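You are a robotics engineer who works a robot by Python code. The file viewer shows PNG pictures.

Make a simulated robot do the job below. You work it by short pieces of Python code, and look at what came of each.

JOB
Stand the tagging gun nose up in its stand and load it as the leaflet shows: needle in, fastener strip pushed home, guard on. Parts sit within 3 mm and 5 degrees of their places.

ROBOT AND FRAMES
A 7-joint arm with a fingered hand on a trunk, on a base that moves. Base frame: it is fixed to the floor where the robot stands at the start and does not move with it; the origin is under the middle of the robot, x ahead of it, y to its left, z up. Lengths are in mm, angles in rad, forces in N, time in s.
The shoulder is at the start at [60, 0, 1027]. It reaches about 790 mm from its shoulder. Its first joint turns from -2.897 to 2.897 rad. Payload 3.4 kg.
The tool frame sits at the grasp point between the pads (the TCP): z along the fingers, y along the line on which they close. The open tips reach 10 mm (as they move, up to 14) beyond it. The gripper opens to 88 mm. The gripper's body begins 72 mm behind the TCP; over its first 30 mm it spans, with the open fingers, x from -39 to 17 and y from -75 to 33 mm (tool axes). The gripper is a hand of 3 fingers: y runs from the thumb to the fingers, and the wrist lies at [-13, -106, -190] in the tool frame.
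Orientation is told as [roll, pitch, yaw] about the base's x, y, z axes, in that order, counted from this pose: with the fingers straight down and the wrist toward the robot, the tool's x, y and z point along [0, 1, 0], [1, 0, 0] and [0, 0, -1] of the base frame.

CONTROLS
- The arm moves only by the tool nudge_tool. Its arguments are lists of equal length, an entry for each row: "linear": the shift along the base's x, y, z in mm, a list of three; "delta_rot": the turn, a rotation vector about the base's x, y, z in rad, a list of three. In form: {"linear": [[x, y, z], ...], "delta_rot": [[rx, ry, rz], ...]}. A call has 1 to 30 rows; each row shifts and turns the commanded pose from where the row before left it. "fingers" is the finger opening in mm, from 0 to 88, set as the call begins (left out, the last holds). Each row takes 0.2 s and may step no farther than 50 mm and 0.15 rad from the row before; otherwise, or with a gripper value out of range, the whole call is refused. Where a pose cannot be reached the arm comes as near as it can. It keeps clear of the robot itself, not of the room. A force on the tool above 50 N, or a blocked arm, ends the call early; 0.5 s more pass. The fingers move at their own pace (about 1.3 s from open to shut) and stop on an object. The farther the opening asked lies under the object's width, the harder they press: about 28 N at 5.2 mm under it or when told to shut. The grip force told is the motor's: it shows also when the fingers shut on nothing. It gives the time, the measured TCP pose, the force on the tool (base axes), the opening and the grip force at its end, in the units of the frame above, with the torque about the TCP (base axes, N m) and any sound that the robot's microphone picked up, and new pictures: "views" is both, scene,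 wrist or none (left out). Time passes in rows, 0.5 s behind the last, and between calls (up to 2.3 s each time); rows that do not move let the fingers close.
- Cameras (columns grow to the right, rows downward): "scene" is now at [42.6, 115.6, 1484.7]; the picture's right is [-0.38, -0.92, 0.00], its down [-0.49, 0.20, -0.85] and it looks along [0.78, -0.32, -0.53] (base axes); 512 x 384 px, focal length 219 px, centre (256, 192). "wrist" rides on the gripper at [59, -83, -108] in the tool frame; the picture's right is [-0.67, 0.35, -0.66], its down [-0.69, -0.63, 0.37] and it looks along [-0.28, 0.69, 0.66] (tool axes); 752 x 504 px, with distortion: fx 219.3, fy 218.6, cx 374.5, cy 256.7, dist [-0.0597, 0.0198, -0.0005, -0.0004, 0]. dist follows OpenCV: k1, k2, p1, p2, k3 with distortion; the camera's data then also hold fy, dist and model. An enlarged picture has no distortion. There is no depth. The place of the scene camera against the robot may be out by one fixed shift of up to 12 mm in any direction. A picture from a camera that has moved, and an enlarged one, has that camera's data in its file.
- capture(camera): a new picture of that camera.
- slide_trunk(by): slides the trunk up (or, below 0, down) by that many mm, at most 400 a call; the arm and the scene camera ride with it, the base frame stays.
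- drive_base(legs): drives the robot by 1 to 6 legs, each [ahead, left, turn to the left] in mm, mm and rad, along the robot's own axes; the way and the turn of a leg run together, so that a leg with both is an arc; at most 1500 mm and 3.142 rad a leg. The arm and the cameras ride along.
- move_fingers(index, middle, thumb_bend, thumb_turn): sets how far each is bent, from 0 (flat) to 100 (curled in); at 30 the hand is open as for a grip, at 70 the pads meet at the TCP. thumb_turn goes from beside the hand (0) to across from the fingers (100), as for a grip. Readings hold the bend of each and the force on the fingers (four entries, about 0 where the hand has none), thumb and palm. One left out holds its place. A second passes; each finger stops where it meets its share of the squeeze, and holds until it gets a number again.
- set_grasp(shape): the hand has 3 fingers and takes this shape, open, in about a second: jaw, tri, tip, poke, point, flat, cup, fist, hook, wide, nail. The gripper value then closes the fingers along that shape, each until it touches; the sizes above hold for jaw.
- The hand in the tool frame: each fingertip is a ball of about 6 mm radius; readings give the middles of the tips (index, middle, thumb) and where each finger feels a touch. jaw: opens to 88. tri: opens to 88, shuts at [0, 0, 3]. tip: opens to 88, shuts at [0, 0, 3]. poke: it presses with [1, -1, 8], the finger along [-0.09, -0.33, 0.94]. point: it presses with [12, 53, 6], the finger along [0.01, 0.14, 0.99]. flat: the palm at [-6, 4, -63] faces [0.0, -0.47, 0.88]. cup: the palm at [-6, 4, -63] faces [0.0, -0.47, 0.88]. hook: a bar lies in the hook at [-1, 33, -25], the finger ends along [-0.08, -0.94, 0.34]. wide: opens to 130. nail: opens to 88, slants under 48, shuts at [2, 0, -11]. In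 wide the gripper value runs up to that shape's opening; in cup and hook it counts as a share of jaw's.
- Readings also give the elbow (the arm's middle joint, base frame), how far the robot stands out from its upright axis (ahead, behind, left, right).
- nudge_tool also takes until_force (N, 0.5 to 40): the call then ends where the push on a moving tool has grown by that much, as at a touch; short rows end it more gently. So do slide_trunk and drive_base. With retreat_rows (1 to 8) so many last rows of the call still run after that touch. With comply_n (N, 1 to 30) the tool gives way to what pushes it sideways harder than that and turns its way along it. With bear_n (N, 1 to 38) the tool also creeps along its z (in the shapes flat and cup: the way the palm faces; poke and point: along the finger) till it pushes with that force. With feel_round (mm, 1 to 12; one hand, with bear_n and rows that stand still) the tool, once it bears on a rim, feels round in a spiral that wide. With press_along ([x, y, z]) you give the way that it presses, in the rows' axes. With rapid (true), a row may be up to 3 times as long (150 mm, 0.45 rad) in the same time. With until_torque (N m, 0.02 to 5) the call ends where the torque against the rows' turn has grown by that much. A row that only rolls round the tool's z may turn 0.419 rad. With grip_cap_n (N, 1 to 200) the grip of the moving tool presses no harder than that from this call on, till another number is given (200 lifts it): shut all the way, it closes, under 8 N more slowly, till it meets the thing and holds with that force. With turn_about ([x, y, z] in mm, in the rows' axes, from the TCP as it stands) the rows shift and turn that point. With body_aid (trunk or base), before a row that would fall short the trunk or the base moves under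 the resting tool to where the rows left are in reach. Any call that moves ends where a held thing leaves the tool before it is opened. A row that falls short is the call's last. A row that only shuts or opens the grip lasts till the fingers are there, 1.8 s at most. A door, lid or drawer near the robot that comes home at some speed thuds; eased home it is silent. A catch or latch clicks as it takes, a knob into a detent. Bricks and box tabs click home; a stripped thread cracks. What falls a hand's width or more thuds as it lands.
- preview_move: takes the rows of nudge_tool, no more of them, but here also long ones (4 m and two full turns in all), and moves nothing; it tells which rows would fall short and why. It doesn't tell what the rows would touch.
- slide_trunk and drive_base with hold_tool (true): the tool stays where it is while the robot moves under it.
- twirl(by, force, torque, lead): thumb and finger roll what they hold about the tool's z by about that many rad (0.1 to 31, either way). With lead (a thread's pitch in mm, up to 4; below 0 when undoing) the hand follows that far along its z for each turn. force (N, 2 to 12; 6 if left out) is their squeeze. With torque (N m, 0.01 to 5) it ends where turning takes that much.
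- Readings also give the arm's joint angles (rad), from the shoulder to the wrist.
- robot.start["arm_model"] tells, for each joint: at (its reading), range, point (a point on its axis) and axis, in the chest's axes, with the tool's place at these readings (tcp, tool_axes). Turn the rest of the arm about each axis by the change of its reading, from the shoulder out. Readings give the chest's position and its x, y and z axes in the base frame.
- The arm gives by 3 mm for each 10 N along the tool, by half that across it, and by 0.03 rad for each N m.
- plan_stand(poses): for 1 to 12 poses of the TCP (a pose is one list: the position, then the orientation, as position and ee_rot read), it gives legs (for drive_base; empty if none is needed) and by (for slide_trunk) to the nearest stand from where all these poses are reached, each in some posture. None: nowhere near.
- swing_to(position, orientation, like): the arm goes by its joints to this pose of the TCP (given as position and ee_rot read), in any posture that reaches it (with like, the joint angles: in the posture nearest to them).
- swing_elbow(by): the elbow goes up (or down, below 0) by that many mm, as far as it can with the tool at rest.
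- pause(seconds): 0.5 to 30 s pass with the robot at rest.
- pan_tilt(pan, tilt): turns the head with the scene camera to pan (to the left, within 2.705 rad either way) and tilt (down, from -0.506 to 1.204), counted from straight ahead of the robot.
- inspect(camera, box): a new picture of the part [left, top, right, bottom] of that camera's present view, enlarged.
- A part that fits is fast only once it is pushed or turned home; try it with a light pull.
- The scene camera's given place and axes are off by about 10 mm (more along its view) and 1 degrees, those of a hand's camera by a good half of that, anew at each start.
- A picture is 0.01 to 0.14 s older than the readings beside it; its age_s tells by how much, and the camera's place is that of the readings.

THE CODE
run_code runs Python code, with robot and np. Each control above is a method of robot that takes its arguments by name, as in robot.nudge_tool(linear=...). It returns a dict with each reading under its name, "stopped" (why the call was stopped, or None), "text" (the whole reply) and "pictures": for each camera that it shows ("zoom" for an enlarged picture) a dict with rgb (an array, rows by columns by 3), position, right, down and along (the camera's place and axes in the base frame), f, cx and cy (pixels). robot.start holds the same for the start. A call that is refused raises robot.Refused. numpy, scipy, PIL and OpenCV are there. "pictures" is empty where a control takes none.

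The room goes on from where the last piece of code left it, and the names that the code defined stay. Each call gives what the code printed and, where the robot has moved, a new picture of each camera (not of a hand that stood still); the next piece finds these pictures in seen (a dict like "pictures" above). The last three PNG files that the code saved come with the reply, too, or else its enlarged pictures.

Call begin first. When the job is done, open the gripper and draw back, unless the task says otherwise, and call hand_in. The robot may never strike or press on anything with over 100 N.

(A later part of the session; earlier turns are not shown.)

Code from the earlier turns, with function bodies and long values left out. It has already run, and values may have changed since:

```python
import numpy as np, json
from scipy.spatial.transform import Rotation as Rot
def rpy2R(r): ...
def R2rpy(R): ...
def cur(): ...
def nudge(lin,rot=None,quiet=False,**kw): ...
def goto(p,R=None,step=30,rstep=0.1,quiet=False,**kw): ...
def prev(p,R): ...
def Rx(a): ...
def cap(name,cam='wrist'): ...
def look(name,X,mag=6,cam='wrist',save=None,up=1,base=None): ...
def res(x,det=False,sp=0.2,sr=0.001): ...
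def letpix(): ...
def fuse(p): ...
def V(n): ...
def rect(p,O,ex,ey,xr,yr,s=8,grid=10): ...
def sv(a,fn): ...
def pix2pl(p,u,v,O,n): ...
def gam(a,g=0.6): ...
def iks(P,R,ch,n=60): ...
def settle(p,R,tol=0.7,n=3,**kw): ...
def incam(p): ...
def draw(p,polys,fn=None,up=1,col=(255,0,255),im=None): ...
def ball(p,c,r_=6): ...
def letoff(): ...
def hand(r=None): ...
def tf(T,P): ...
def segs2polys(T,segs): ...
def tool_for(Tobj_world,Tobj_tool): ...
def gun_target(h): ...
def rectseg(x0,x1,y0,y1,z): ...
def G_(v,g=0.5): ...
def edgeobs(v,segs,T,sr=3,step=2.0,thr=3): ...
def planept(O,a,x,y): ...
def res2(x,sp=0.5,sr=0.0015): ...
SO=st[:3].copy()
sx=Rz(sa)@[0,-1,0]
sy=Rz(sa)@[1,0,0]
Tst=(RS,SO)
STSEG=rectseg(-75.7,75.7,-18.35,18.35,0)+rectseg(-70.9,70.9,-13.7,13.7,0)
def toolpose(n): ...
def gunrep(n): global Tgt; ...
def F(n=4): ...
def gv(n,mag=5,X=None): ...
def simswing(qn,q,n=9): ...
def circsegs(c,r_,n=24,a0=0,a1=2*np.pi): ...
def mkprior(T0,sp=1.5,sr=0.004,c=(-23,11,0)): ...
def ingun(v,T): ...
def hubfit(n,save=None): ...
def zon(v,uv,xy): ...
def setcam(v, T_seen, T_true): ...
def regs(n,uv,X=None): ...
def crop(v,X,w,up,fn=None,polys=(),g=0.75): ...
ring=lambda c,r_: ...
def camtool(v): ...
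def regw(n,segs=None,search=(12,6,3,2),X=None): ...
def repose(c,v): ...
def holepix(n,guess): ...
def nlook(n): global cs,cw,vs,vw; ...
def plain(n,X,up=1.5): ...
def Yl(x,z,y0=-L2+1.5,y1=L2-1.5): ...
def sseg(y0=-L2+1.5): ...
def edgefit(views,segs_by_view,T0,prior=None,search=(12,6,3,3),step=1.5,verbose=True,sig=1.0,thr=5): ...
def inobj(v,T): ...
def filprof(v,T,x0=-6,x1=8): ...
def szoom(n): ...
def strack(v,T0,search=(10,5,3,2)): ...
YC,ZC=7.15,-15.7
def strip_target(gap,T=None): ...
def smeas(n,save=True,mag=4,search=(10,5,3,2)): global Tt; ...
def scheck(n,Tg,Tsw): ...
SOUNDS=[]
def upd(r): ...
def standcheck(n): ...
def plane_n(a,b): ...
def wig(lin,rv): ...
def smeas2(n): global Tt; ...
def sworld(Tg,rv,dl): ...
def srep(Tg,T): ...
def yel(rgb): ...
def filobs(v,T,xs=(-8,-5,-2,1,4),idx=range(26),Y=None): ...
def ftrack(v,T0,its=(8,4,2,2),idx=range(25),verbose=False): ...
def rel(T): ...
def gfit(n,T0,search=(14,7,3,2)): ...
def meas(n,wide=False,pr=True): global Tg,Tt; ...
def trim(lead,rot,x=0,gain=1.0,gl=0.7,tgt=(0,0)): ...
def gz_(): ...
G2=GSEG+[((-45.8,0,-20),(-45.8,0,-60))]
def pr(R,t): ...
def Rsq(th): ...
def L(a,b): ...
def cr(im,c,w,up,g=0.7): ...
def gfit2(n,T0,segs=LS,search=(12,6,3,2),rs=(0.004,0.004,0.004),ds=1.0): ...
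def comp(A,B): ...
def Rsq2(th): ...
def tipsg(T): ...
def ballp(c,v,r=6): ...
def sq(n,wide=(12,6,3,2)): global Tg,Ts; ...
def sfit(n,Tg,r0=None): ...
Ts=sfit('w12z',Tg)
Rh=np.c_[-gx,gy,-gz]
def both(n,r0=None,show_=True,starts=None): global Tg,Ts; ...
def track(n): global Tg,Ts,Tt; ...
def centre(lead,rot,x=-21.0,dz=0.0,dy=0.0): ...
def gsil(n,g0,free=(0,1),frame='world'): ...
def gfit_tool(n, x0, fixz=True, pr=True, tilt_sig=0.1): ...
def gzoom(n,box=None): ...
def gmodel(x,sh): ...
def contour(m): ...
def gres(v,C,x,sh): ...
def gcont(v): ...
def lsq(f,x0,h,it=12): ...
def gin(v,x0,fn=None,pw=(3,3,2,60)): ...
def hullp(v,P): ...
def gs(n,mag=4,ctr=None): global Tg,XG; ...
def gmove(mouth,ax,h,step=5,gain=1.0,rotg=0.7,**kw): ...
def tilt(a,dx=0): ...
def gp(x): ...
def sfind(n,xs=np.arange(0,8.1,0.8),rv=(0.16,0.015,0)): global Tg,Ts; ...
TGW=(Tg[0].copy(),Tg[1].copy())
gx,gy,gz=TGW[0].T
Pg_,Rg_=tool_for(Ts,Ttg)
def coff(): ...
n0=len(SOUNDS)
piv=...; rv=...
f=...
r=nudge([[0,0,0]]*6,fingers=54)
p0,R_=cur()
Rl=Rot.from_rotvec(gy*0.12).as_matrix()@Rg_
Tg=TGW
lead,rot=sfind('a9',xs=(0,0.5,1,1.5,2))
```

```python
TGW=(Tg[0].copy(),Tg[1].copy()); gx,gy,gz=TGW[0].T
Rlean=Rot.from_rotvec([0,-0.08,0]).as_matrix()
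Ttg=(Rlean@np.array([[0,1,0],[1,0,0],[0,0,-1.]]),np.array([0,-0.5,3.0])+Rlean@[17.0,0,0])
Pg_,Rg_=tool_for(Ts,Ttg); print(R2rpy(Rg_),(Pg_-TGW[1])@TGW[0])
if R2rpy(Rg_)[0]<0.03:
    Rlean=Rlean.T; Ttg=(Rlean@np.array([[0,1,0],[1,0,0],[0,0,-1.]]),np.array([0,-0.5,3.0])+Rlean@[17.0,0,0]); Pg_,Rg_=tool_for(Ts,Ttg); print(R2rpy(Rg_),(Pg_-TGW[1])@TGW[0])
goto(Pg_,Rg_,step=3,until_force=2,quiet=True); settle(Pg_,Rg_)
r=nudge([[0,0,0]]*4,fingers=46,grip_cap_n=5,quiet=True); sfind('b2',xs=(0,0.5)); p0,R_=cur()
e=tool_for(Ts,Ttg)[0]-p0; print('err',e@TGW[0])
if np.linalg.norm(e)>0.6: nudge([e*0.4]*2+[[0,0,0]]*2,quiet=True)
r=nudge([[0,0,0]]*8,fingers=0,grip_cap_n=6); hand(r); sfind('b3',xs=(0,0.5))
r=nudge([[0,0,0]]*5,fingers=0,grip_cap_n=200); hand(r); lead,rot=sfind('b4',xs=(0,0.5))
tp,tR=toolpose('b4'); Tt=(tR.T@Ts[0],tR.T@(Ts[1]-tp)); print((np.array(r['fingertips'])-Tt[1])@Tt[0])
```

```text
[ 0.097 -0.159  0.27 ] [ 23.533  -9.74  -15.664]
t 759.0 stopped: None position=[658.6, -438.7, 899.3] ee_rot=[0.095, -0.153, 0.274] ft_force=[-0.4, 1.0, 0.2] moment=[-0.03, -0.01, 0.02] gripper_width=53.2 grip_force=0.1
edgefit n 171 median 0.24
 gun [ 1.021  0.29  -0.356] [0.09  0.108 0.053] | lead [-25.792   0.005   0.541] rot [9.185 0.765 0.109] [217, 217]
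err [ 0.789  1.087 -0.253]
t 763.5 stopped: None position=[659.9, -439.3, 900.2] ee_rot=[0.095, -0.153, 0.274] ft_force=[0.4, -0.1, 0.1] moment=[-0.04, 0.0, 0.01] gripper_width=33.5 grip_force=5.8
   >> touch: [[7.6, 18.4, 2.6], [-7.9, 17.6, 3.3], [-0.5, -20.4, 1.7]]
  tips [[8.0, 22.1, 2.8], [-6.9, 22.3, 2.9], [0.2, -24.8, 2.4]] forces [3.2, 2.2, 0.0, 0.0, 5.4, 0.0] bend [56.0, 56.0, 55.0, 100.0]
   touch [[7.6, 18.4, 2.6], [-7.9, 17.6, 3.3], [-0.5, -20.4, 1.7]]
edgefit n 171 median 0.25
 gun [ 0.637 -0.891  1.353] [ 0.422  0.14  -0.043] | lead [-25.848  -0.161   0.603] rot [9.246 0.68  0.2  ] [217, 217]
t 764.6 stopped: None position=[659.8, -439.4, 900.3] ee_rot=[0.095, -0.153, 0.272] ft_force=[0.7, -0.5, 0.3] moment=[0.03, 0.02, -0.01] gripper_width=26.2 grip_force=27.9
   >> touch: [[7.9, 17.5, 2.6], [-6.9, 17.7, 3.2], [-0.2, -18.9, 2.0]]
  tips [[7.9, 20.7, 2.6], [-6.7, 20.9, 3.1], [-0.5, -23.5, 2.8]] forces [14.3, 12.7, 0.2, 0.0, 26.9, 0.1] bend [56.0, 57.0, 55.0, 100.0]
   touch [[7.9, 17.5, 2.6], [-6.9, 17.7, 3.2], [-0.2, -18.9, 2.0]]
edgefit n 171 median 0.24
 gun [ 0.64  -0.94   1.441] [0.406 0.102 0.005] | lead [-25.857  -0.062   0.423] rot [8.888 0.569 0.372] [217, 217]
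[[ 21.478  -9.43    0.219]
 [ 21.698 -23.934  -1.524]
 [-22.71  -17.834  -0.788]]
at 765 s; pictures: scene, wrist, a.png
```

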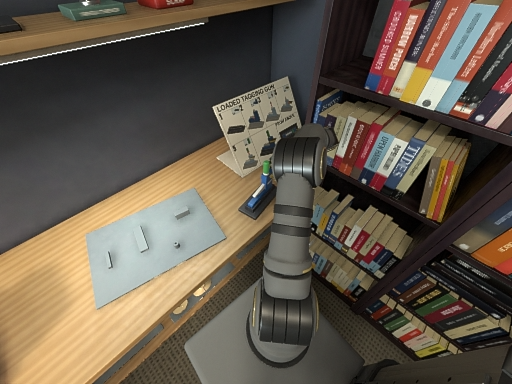

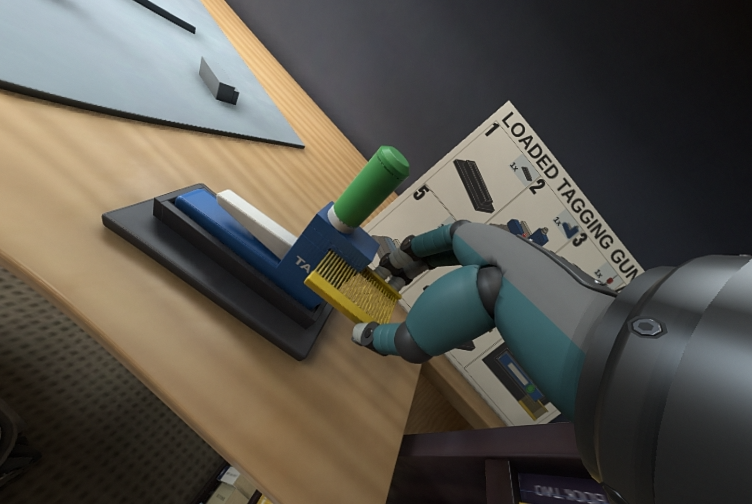

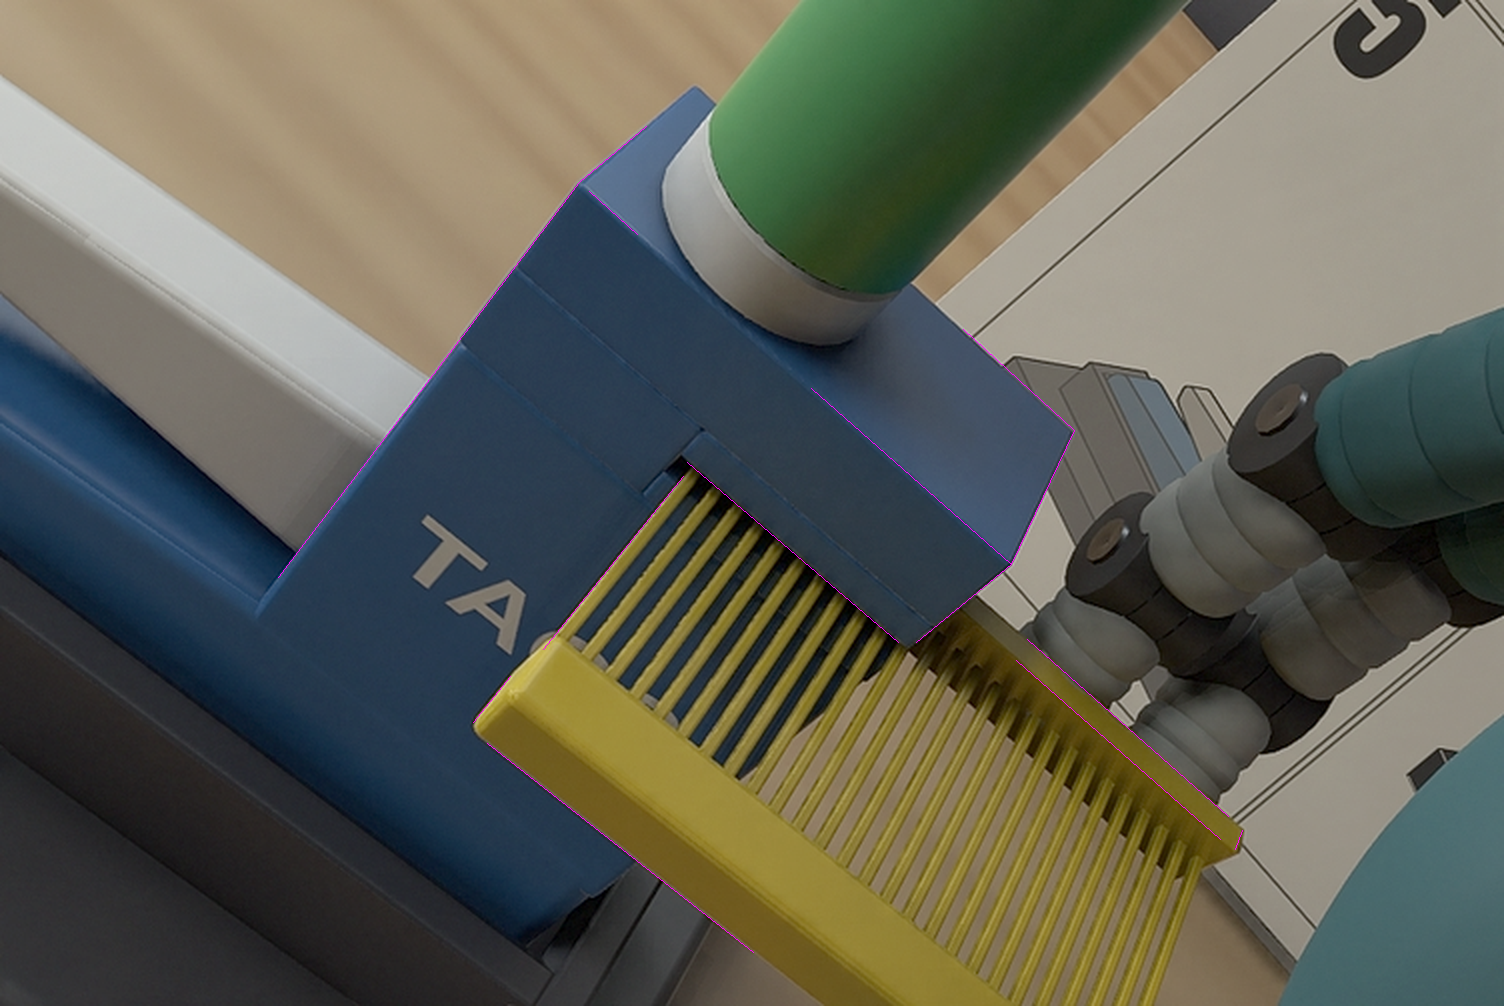

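```python
p0,R_=cur(); piv=tf(Ts,[17.25,19,0])-p0
rv=Tg[0]@np.radians(np.array([-1.5,-0.5,0.8])-rot)
r=nudge([[0,0,0]]*8,[rv/6]*6+[[0,0,0]]*2,turn_about=[float(a) for a in piv],quiet=True); lead,rot=track('b5'); print(coff())
n0=len(SOUNDS); f=np.zeros(3)
for i in range(14):
    gt=((tf(Tg,[-20,7,-5])-tf(TGW,[-20,7,-5]))@TGW[0]); tilt_=np.degrees(Rot.from_matrix(TGW[0].T@Tg[0]).as_rotvec())
    dz=-0.45+0.7*np.clip(tilt_[1],-1.5,0); dy=np.clip(tilt_[0],-1,1)*0.7
    r=nudge([(-gx*1.5+gz*dz+gy*dy)/2]*2+[[0,0,0]]*3,quiet=True); f=np.array(r['mean force'])@TGW[0]
    print(i,'F',f.round(1),r['finger forces'],r.get('touch')); lead,rot=track('b6_%d'%i)
    bot=(tf(Tg,[-20,7,-100])-tf(TGW,[-20,7,-100]))@TGW[0]; print('   centre off',coff(),'gun bottom',bot)
    if len(SOUNDS)>n0 or f[0]>24.5 or r['stopped'] or bot[0]<-3.5: break
```

```text
edgefit n 171 median 0.24
 gun [ 0.472 -1.155  1.036] [-0.156 -0.061 -0.19 ] | lead [-25.81   -0.412  -0.167] rot [-0.542 -0.939  1.7  ] [217, 217, 217, 198, 169]
[0.482 0.551 0.522]
0 F [ 1.7 -0.1 -0. ] [14.0, 12.9, 0.1, 0.0, 26.7, 0.0] [[7.4, 17.7, 3.5], [-6.8, 18.5, 3.1], [-0.1, -18.5, 1.6]]
edgefit n 171 median 0.25
 gun [ 0.46  -1.147  1.81 ] [-0.144 -0.505 -0.17 ] | lead [-25.889  -0.449  -0.182] rot [-0.501  0.64   1.492] [217, 217, 167, 199, 171]
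   centre off [ 0.348  0.392 -0.396] gun bottom [ 1.297 -1.387  1.814]
1 F [ 4.2 -0.3  0.7] [14.3, 12.4, 0.1, 0.1, 26.9, 0.0] [[8.3, 17.4, 3.4], [-6.4, 17.6, 2.9], [0.9, -20.0, 2.1]]
edgefit n 171 median 0.23
 gun [ 0.08  -0.827  1.479] [-0.181 -0.489 -0.097] | lead [-25.863  -0.226  -0.217] rot [-0.266  1.694 -0.237] [217, 217, 217, 197, 217]
   centre off [-0.147 -0.36  -1.084] gun bottom [ 0.891 -1.128  1.483]
2 F [5.5 0.  2.3] [14.2, 12.5, 0.1, 0.0, 27.0, 0.1] [[7.6, 17.8, 2.8], [-6.7, 17.7, 3.5], [1.0, -20.2, 2.9]]
edgefit n 171 median 0.24
 gun [0.081 0.251 1.407] [-0.133 -0.501 -0.076] | lead [-25.846  -0.137  -0.167] rot [-0.067  1.853 -0.497] [217, 217, 217, 217, 164]
   centre off [-0.213 -0.416 -1.182] gun bottom [0.912 0.03  1.411]
3 F [ 8.3 -0.2  3.1] [14.3, 12.6, 0.0, 0.0, 27.2, 0.0] [[8.1, 17.9, 2.9], [-7.1, 18.2, 2.2], [0.2, -20.0, 2.9]]
edgefit n 171 median 0.25
 gun [-0.678 -0.848  1.959] [-0.226 -0.71  -0.158] | lead [-25.821  -0.215  -0.062] rot [ 0.311  1.939 -0.449] [217, 217, 171, 217, 166]
   centre off [-0.177 -0.463 -1.24 ] gun bottom [ 0.498 -1.225  1.967]
4 F [11.   0.5  4.2] [15.3, 13.9, 0.0, 0.0, 28.5, 0.1] [[8.0, 17.6, 2.6], [-7.4, 18.3, 3.1], [-0.6, -18.4, 2.1]]
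edgefit n 171 median 0.24
 gun [-0.466 -0.065  1.484] [-0.158 -0.68  -0.238] | lead [-25.815  -0.12   -0.075] rot [ 0.396  2.178 -0.421] [217, 217, 167, 217, 167]
   centre off [-0.168 -0.351 -1.412] gun bottom [ 0.662 -0.329  1.491]
5 F [13.3 -0.   5.7] [15.1, 13.9, 0.1, 0.1, 28.5, 0.0] [[7.7, 18.3, 3.6], [-7.7, 18.2, 3.4], [-0.4, -20.1, 2.6]]
edgefit n 171 median 0.25
 gun [-1.085 -0.588  1.888] [-0.127 -0.528 -0.286] | lead [-25.793  -0.227   0.019] rot [ 0.673  2.219 -0.37 ] [217, 217, 174, 217, 168]
   centre off [-0.133 -0.426 -1.426] gun bottom [-0.209 -0.8    1.893]
6 F [14.7  0.1  6. ] [15.3, 13.7, 0.0, 0.1, 28.7, 0.1] [[7.5, 18.4, 3.1], [-8.1, 18.3, 3.2], [-1.3, -19.6, 2.1]]
edgefit n 171 median 0.25
 gun [-1.028 -0.687  1.796] [-0.157 -0.424 -0.245] | lead [-25.806  -0.154   0.161] rot [ 0.868  2.404 -0.65 ] [217, 217, 217, 217, 173]
   centre off [-0.238 -0.505 -1.445] gun bottom [-0.327 -0.949  1.799]
7 F [16.3  0.5  6.7] [15.7, 14.0, 0.0, 0.0, 28.7, 0.0] [[7.6, 18.3, 4.0], [-7.6, 18.4, 3.5], [-1.6, -20.7, 1.5]]
edgefit n 171 median 0.26
 gun [-0.459 -0.809  0.609] [-0.041 -0.334 -0.185] | lead [-25.691   0.002   0.811] rot [ 1.406  3.811 -1.101] [168, 217, 168, 217, 168]
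   centre off [-0.314 -0.58  -1.741] gun bottom [ 0.095 -0.878  0.611]
8 F [17.2  1.   6.8] [16.1, 14.6, 0.1, 0.0, 29.4, 0.1] [[7.2, 18.1, 2.8], [-8.5, 17.9, 3.1], [-3.5, -19.6, 2.3]]
edgefit n 171 median 0.25
 gun [ 1.007 -1.033  0.72 ] [ 0.048 -0.102 -0.19 ] | lead [-25.72   -0.05    0.987] rot [ 1.682  4.034 -0.986] [217, 217, 168, 217, 168]
   centre off [-0.319 -0.559 -1.775] gun bottom [ 1.176 -0.954  0.72 ]
9 F [14.8  0.2  6.5] [15.7, 14.3, 0.0, 0.1, 29.7, 0.0] [[6.9, 17.3, 3.2], [-8.5, 18.2, 3.3], [-2.8, -19.9, 1.7]]
edgefit n 171 median 0.26
 gun [-1.196 -1.332  0.152] [-0.037  0.112 -0.304] | lead [-25.67   -0.069   0.867] rot [ 1.525  3.737 -1.075] [217, 217, 217, 205, 169]
   centre off [-0.283 -0.633 -1.681] gun bottom [-1.382 -1.393  0.152]
10 F [17.7  0.1  7.7] [15.9, 14.5, 0.0, 0.1, 30.0, 0.0] [[6.7, 17.6, 2.8], [-7.5, 17.1, 2.3], [-3.9, -19.6, 1.6]]
edgefit n 171 median 0.26
 gun [-2.241 -0.906  0.983] [ 0.013  0.114 -0.329] | lead [-25.661  -0.076   0.864] rot [ 1.652  3.694 -1.095] [217, 217, 170, 217, 170]
   centre off [-0.279 -0.649 -1.699] gun bottom [-2.429 -0.885  0.983]
11 F [15.8 -0.5  7.8] [15.7, 14.2, 0.1, 0.1, 30.0, 0.0] [[6.0, 17.4, 3.3], [-7.7, 18.4, 3.2], [-4.4, -20.0, 2.1]]
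edgefit n 171 median 0.26
 gun [-5.041 -0.633  0.827] [-0.055  0.145 -0.306] | lead [-25.653   0.016   0.729] rot [ 1.732  3.644 -1.088] [217, 217, 217, 205, 217]
   centre off [-0.267 -0.552 -1.831] gun bottom [-5.281 -0.723  0.827]
at 780 s; pictures: scene, wrist, a.png
```

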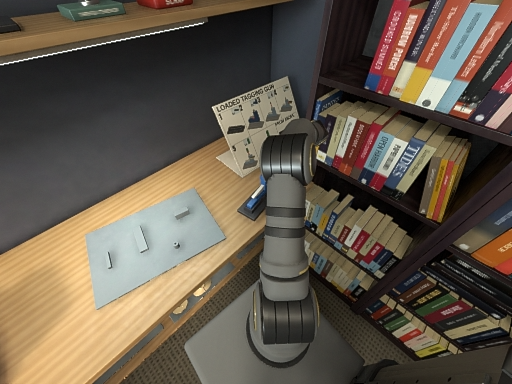

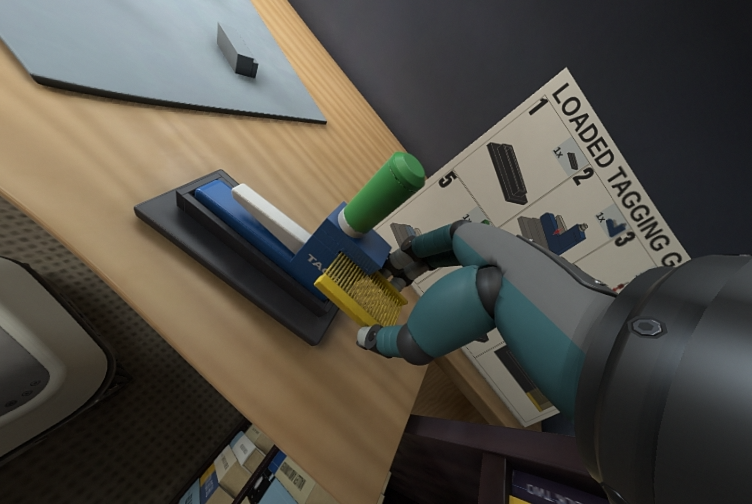

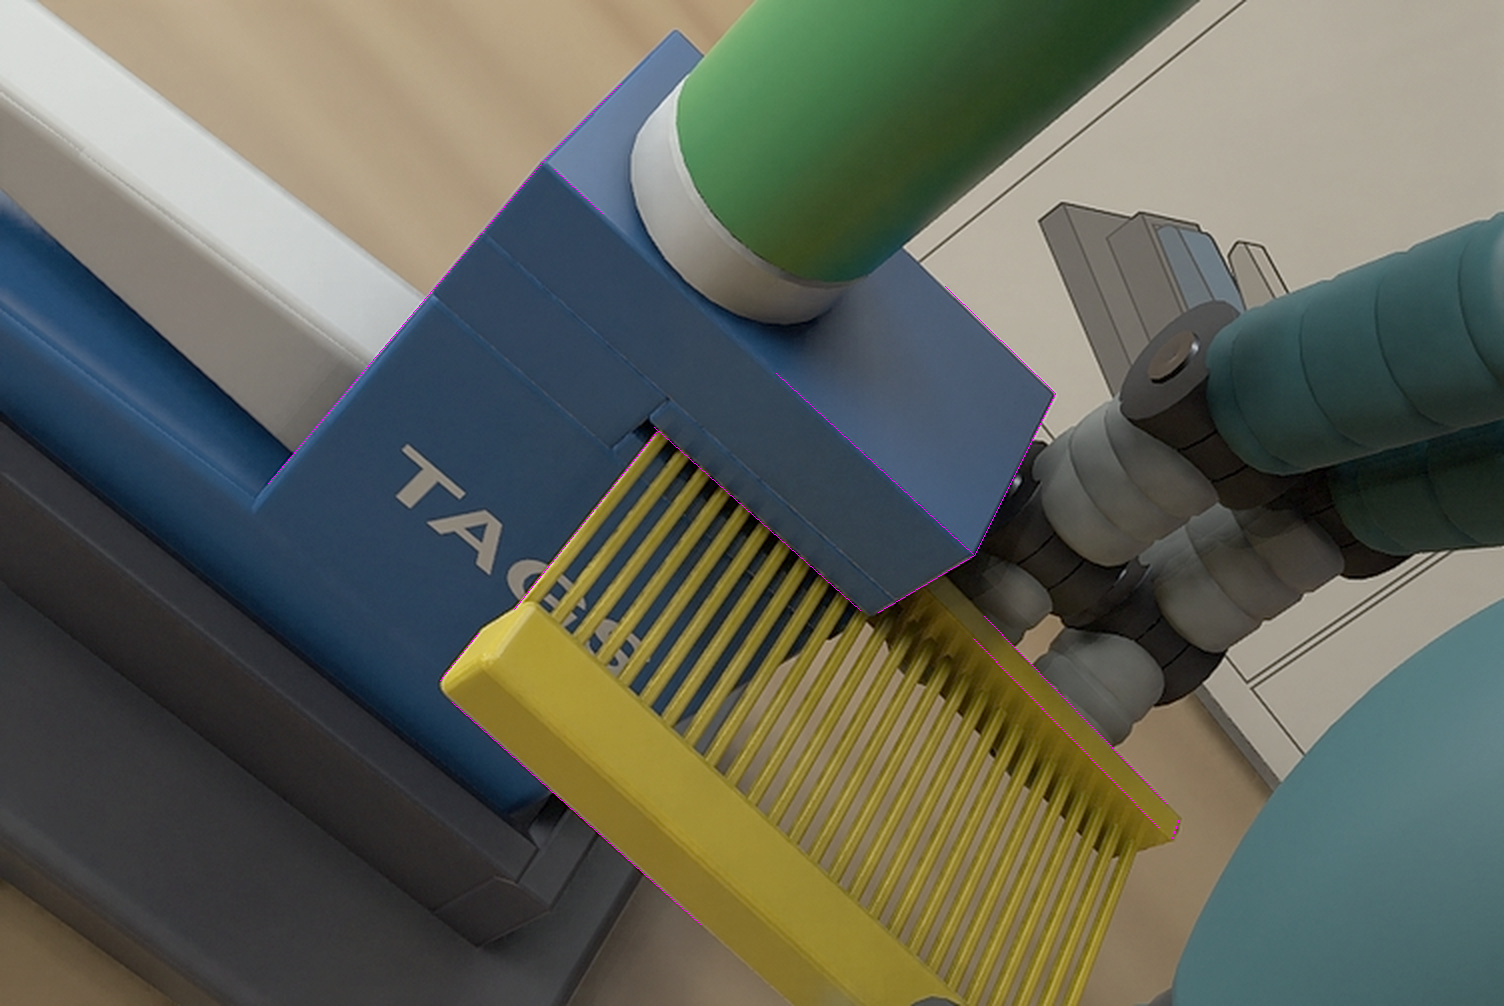

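```python
for i in range(9):
    dx=np.clip((f[0]-1.5)*0.3,0.4,2.2)
    r=nudge([(gx*dx+gz*dx*0.45)/2]*2+[[0,0,0]]*3,quiet=True); f=np.array(r['mean force'])@TGW[0]; print(i,f.round(1))
    if f[0]<2.6: break
r=nudge([[0,0,0]]*4,fingers=0,grip_cap_n=5); print(np.array(r['mean force'])@TGW[0])
r=nudge([[0,0,0]]*6,fingers=54); hand(r)
p0,R_=cur(); goto(p0+gx*5+[0,0,25],Rh,step=4,rstep=0.04,until_force=2)
Tg=(TGW[0],TGW[1]-gx*5); lead,rot=sfind('b9',xs=(0,0.5,1,1.5,2))
```

```text
0 [12.4 -0.4  6.6]
1 [ 8.  -1.6  6.3]
2 [ 4.9 -0.7  4.9]
3 [ 3.6 -0.2  1.6]
4 [ 3.1 -0.1  1.5]
5 [ 0.9 -0.1  1. ]
t 787.5 stopped: None position=[656.6, -430.8, 899.2] ee_rot=[0.078, 0.025, 0.277] ft_force=[0.3, -0.3, 0.5] moment=[0.02, 0.03, -0.01] gripper_width=31.6 grip_force=4.8
   >> touch: [[8.2, 16.8, 3.0], [-7.3, 17.6, 2.9], [-2.8, -20.1, 2.2]]
[0.475 0.132 0.83 ]
t 789.8 stopped: None position=[656.3, -431.0, 898.9] ee_rot=[0.078, 0.025, 0.277] ft_force=[-0.1, -0.2, -0.2] moment=[0.0, 0.01, -0.02] gripper_width=52.5 grip_force=0.2
  tips [[8.3, 32.2, 2.6], [-7.0, 34.0, 2.9], [0.5, -33.5, 1.7]] forces [0.0, 0.0, 0.1, 0.0, 0.0, 0.0] bend [46.0, 45.0, 47.0, 100.0]
t 791.8 stopped: None position=[660.2, -436.8, 923.5] ee_rot=[0.001, 0.005, 0.265] ft_force=[-0.3, -0.4, -0.9] moment=[0.0, -0.02, -0.04] gripper_width=52.5 grip_force=0.1 joint angles=[0.66, 0.646, -0.436, 1.426, 0.995, 1.127, -1.719] elbow=[430.7, -212.3, 1218.3]
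edgefit n 171 median 0.24
 gun [-4.109 -0.72   0.025] [-0.231  0.128 -0.35 ] | lead [-25.763  -0.215   0.884] rot [10.074  1.058  0.277] [217, 217, 217, 202, 202]
at 792 s; pictures: scene, wrist, a.png
```

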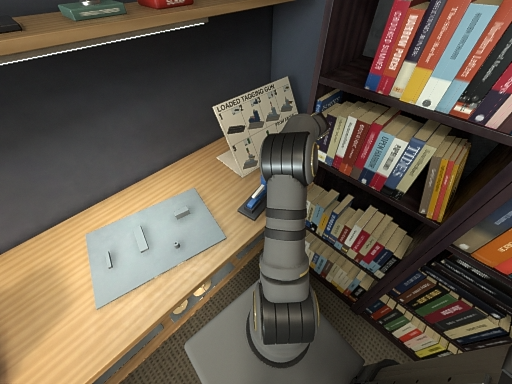

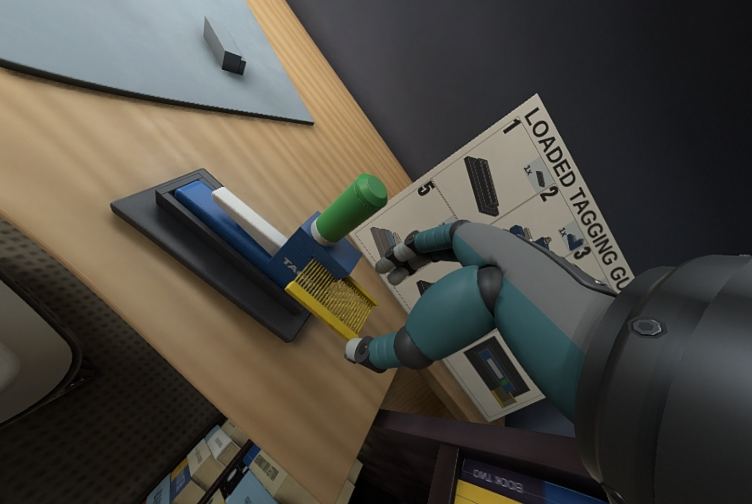

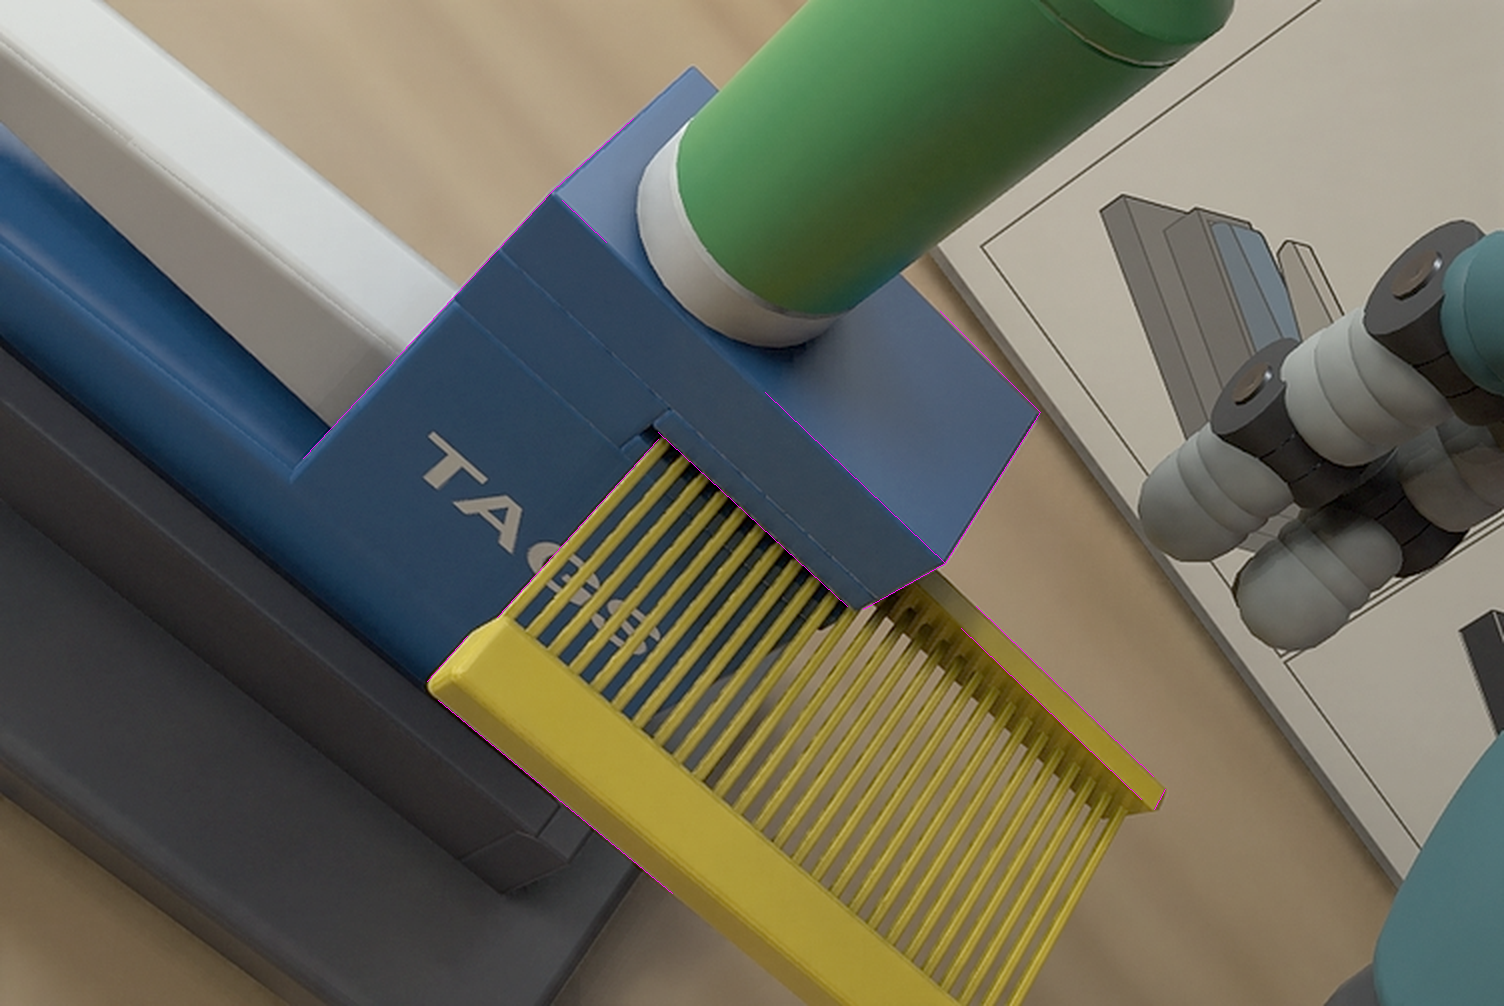

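```python
TGW=(Tg[0].copy(),Tg[1].copy()); gx,gy,gz=TGW[0].T; TSW=Ts
p0,R_=cur(); goto(p0+[0,0,95],Rh,step=15,quiet=True)
print(STSEG); print(Tst)
goto(tf(TGW,[-90,0,100]),rpy2R([0,0,0.45]),step=25)
p=cap('c1'); z=look('c1z',SO-sx*18,3,base=p); v=G_(V('c1z'),0.6)
T0=(Tst[0],Tst[1]-sx*17)
draw(v,segs2polys(T0,STSEG)+segs2polys(TGW,G2),'a.png',up=2)
```

```text
[((-75.7, -18.35, 0), (75.7, -18.35, 0)), ((75.7, -18.35, 0), (75.7, 18.35, 0)), ((75.7, 18.35, 0), (-75.7, 18.35, 0)), ((-75.7, 18.35, 0), (-75.7, -18.35, 0)), ((-70.9, -13.7, 0), (70.9, -13.7, 0)), ((70.9, -13.7, 0), (70.9, 13.7, 0)), ((70.9, 13.7, 0), (-70.9, 13.7, 0)), ((-70.9, 13.7, 0), (-70.9, -13.7, 0))]
(array([[ 0.254,  0.967,  0.   ],
       [-0.967,  0.254,  0.   ],
       [ 0.   ,  0.   ,  1.   ]]), array([ 658.419, -357.931,  833.196]))
t 795.2 stopped: None position=[639.1, -322.5, 1015.4] ee_rot=[-0.006, 0.004, 0.446] ft_force=[0.0, 0.3, -0.1] moment=[-0.03, -0.01, -0.01] gripper_width=52.5 grip_force=0.0 joint angles=[0.438, 0.201, -0.459, 1.73, 0.78, 1.178, -1.623] elbow=[362.7, -139.0, 1277.3]
at 795 s; pictures: scene, wrist, a.png
```

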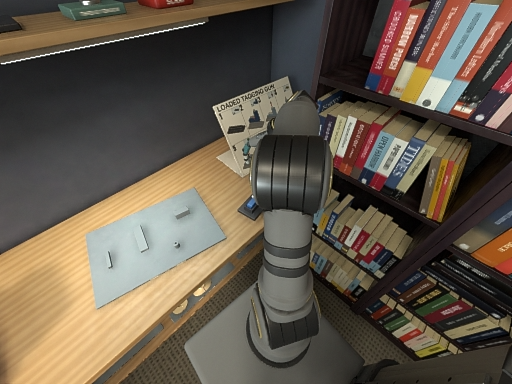

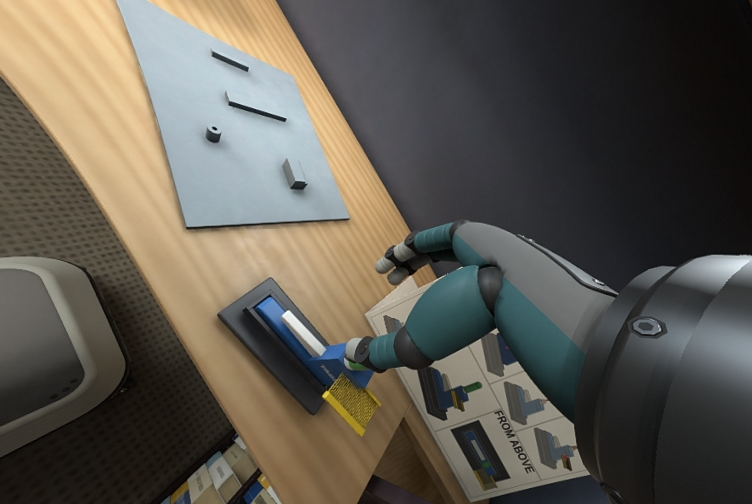

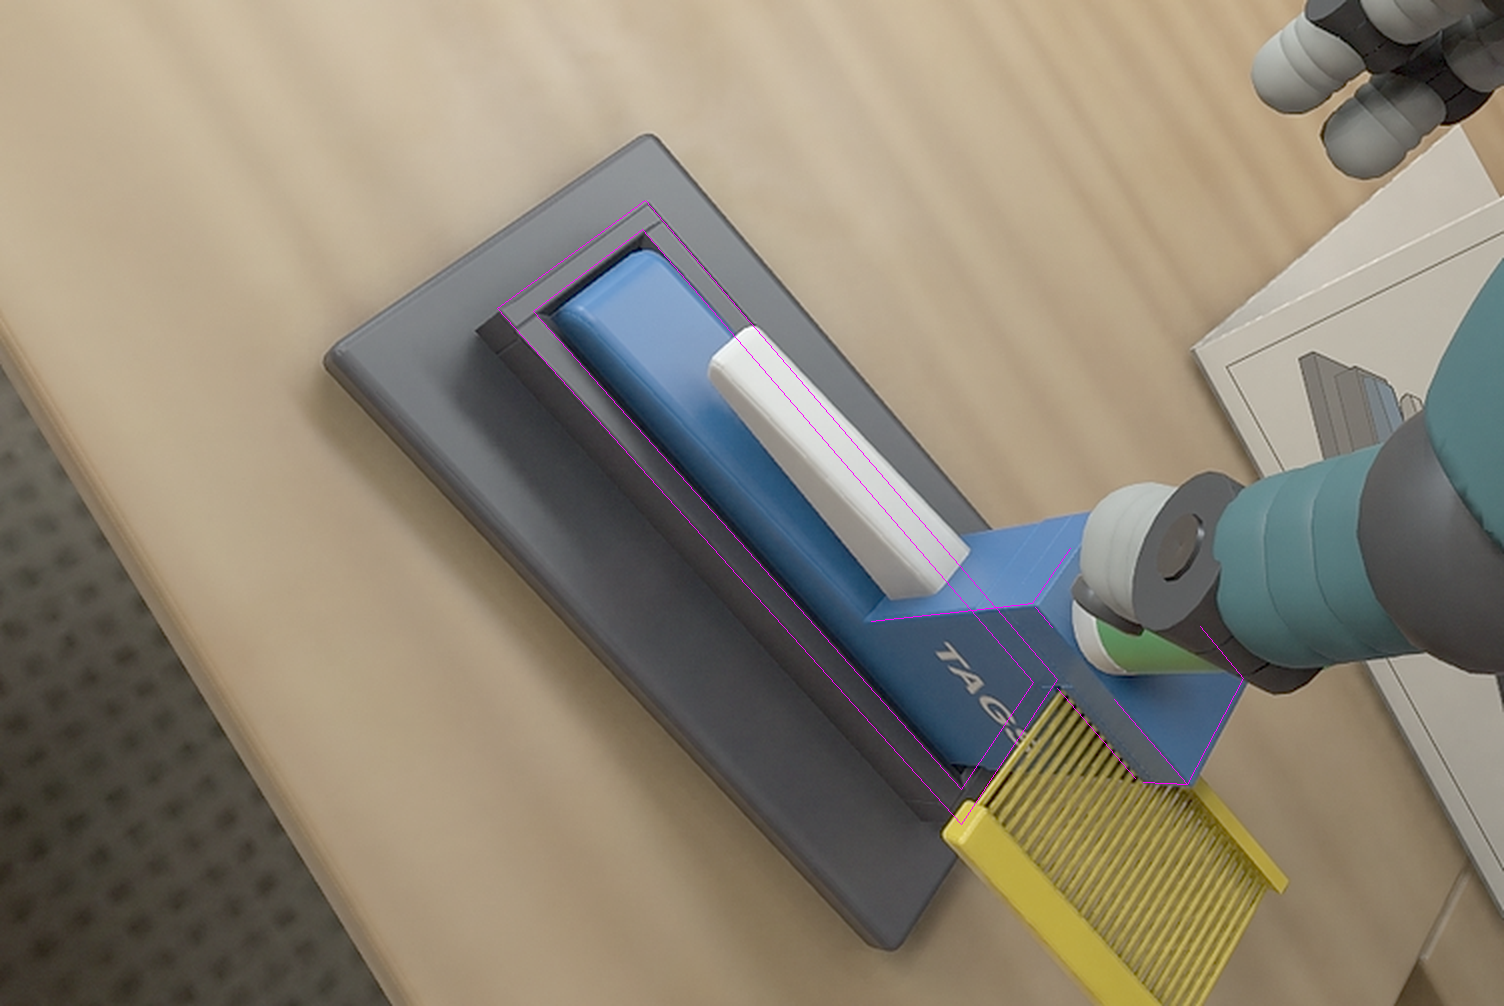

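```python
SV=[((-75.7,-18.35,0),(60,-18.35,0)),((-75.7,18.35,0),(-75.7,-18.35,0)),((-75.7,18.35,0),(-50,18.35,0)),((-70.9,13.7,0),(-70.9,-13.7,0))]
def stfit(n,T0,segs=SV,search=(8,4,2)):
    v=G_(V(n),0.55)
    def pr(R,t): 
        rv=Rot.from_matrix(R@T0[0].T).as_rotvec(); return np.r_[(t-T0[1])/np.array([3,3,0.1]),rv/np.array([0.001,0.001,0.02])]
    T=edgefit([v],[segs],T0,prior=pr,search=search,step=1.5,sig=1.5,thr=2)
    print(' stand off',(T[1]-Tst[1])@Tst[0],'yaw deg %.2f'%np.degrees(Rot.from_matrix(T[0]@Tst[0].T).as_rotvec()[2]))
    draw(v,segs2polys(T,STSEG),'a.png',up=2); return T
TS2=stfit('c1z',T0)
print('gun in stand',(tf(TGW,[-23,11,0])-TS2[1])@TS2[0])
Rst=np.c_[-TS2[0][:,0],TS2[0][:,1],[0,0,-1.]]
Pst=tf(TS2,[-61,0.5,-5.0])
r=nudge([[0,0,0]]*4,fingers=60,grip_cap_n=8,quiet=True)
goto(Pst+[0,0,110],Rst,step=20,quiet=True); goto(Pst+[0,0,30],Rst,step=10,until_force=2,quiet=True); settle(Pst+[0,0,30],Rst)
p=cap('c2'); z=look('c2z',tf(TS2,[-45,0,10]),3,base=p); TS2=stfit('c2z',TS2,segs=SV[:2]); print(tipsg(TS2)); prev(Pst+sx*17,Rst)
```

```text
edgefit n 149 median 0.28
 stand off [-16.01    0.372   0.007] yaw deg 0.14
gun in stand [43.26  -0.729 82.143]
t 803.0 stopped: None position=[639.0, -283.5, 859.8] ee_rot=[0.0, -0.004, 0.259] ft_force=[-0.5, -0.4, 0.2] moment=[0.01, 0.0, 0.02] gripper_width=58.8 grip_force=0.0
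edgefit n 99 median 0.14
 stand off [-16.972  -0.753   0.006] yaw deg 0.01
[[-66.526  35.274  23.729]
 [-52.929  36.706  23.136]
 [-59.772 -35.012  23.554]]
every row is in reach
fingertips at the last pose, as now bent (base frame): [[676.0, -283.0, 825.0], [680.0, -297.0, 825.0], [609.0, -308.0, 826.0]]
at 803 s; pictures: scene, wrist, a.png
```

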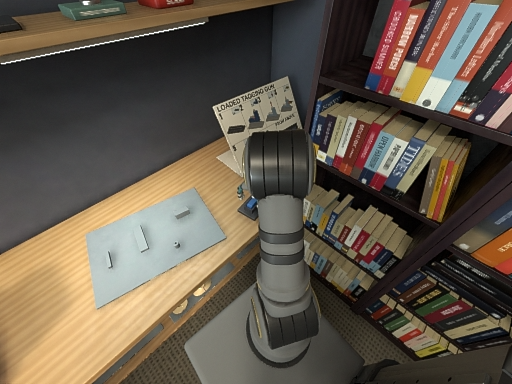

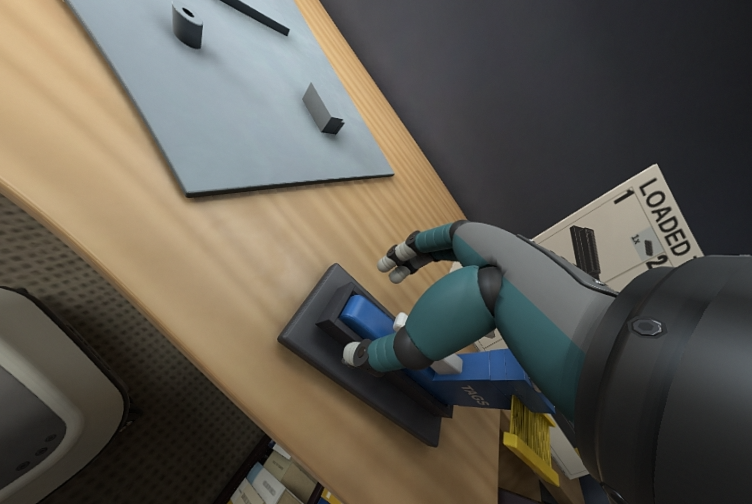

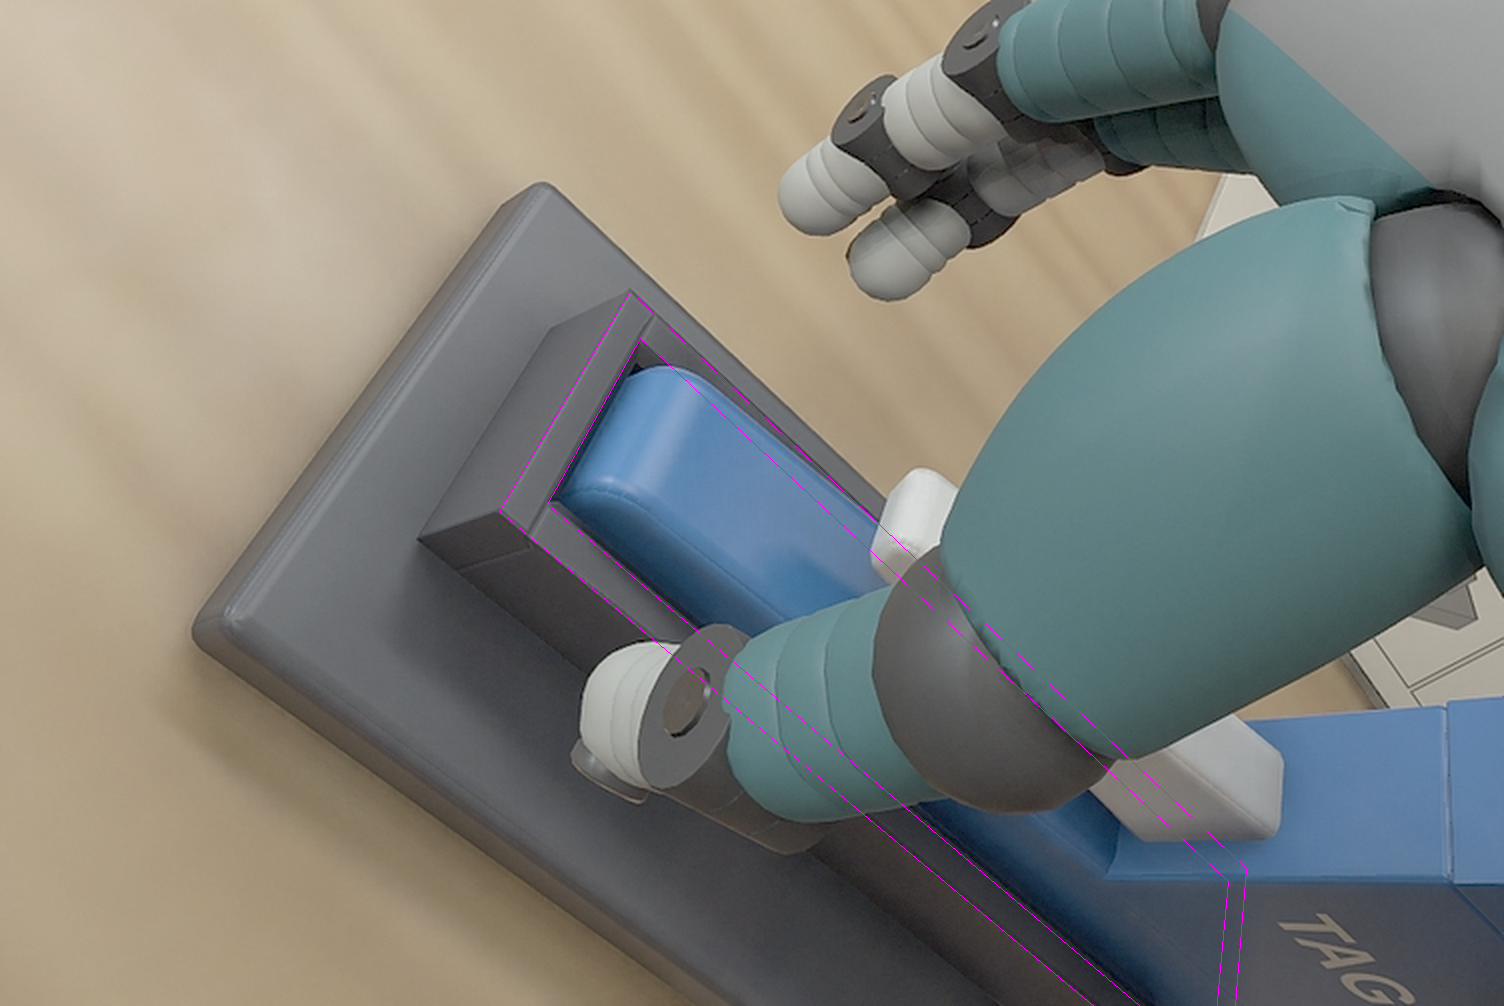

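```python
Rst2=Rot.from_rotvec(sy*-0.12).as_matrix()@Rst
Pst=tf(TS2,[-61.5,0.3,-5.0])
goto(Pst+[0,0,14],Rst2,step=4,rstep=0.04,until_force=1.5,quiet=True); goto(Pst,Rst2,step=3,until_force=1.5,quiet=True); settle(Pst,Rst2); print(tipsg(TS2))
r=nudge([[0,0,0]]*8,fingers=0,grip_cap_n=8); hand(r); print(r['mean force'])
p=cap('c3'); z=look('c3z',tf(TS2,[-30,0,10]),2.2,base=p); TS3=stfit('c3z',TS2,segs=[((-75.7,18.35,0),(-75.7,-18.35,0)),((-40,-18.35,0),(60,-18.35,0))])
draw(G_(V('c3z'),0.6),segs2polys(TS3,STSEG)+segs2polys(TGW,G2),'a.png',up=2)
```

```text
t 807.8 stopped: None position=[639.6, -281.3, 830.6] ee_rot=[-0.114, -0.001, 0.262] ft_force=[0.2, -0.6, 0.6] moment=[0.02, 0.02, -0.05] gripper_width=58.8 grip_force=0.1
[[-68.22   36.384  -6.294]
 [-54.648  37.854  -5.341]
 [-61.309 -33.882  -5.508]]
t 810.8 stopped: None position=[639.7, -281.6, 830.4] ee_rot=[-0.114, -0.001, 0.262] ft_force=[0.4, -0.5, -0.1] moment=[0.03, 0.01, -0.01] gripper_width=32.7 grip_force=8.0
   >> touch: [[6.9, 16.9, 2.8], [-6.5, 17.4, 3.3], [-0.2, -19.8, 2.5]]
  tips [[6.9, 21.4, 2.4], [-6.8, 21.4, 3.6], [0.1, -23.2, 2.0]] forces [4.2, 3.5, 0.0, 0.0, 7.5, 0.0] bend [56.0, 56.0, 54.0, 100.0]
   touch [[6.9, 16.9, 2.8], [-6.5, 17.4, 3.3], [-0.2, -19.8, 2.5]]
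[0.22, -0.29, 0.03]
edgefit n 90 median 0.48
 stand off [-15.958   0.271   0.008] yaw deg -0.20
at 811 s; pictures: scene, wrist, a.png
```

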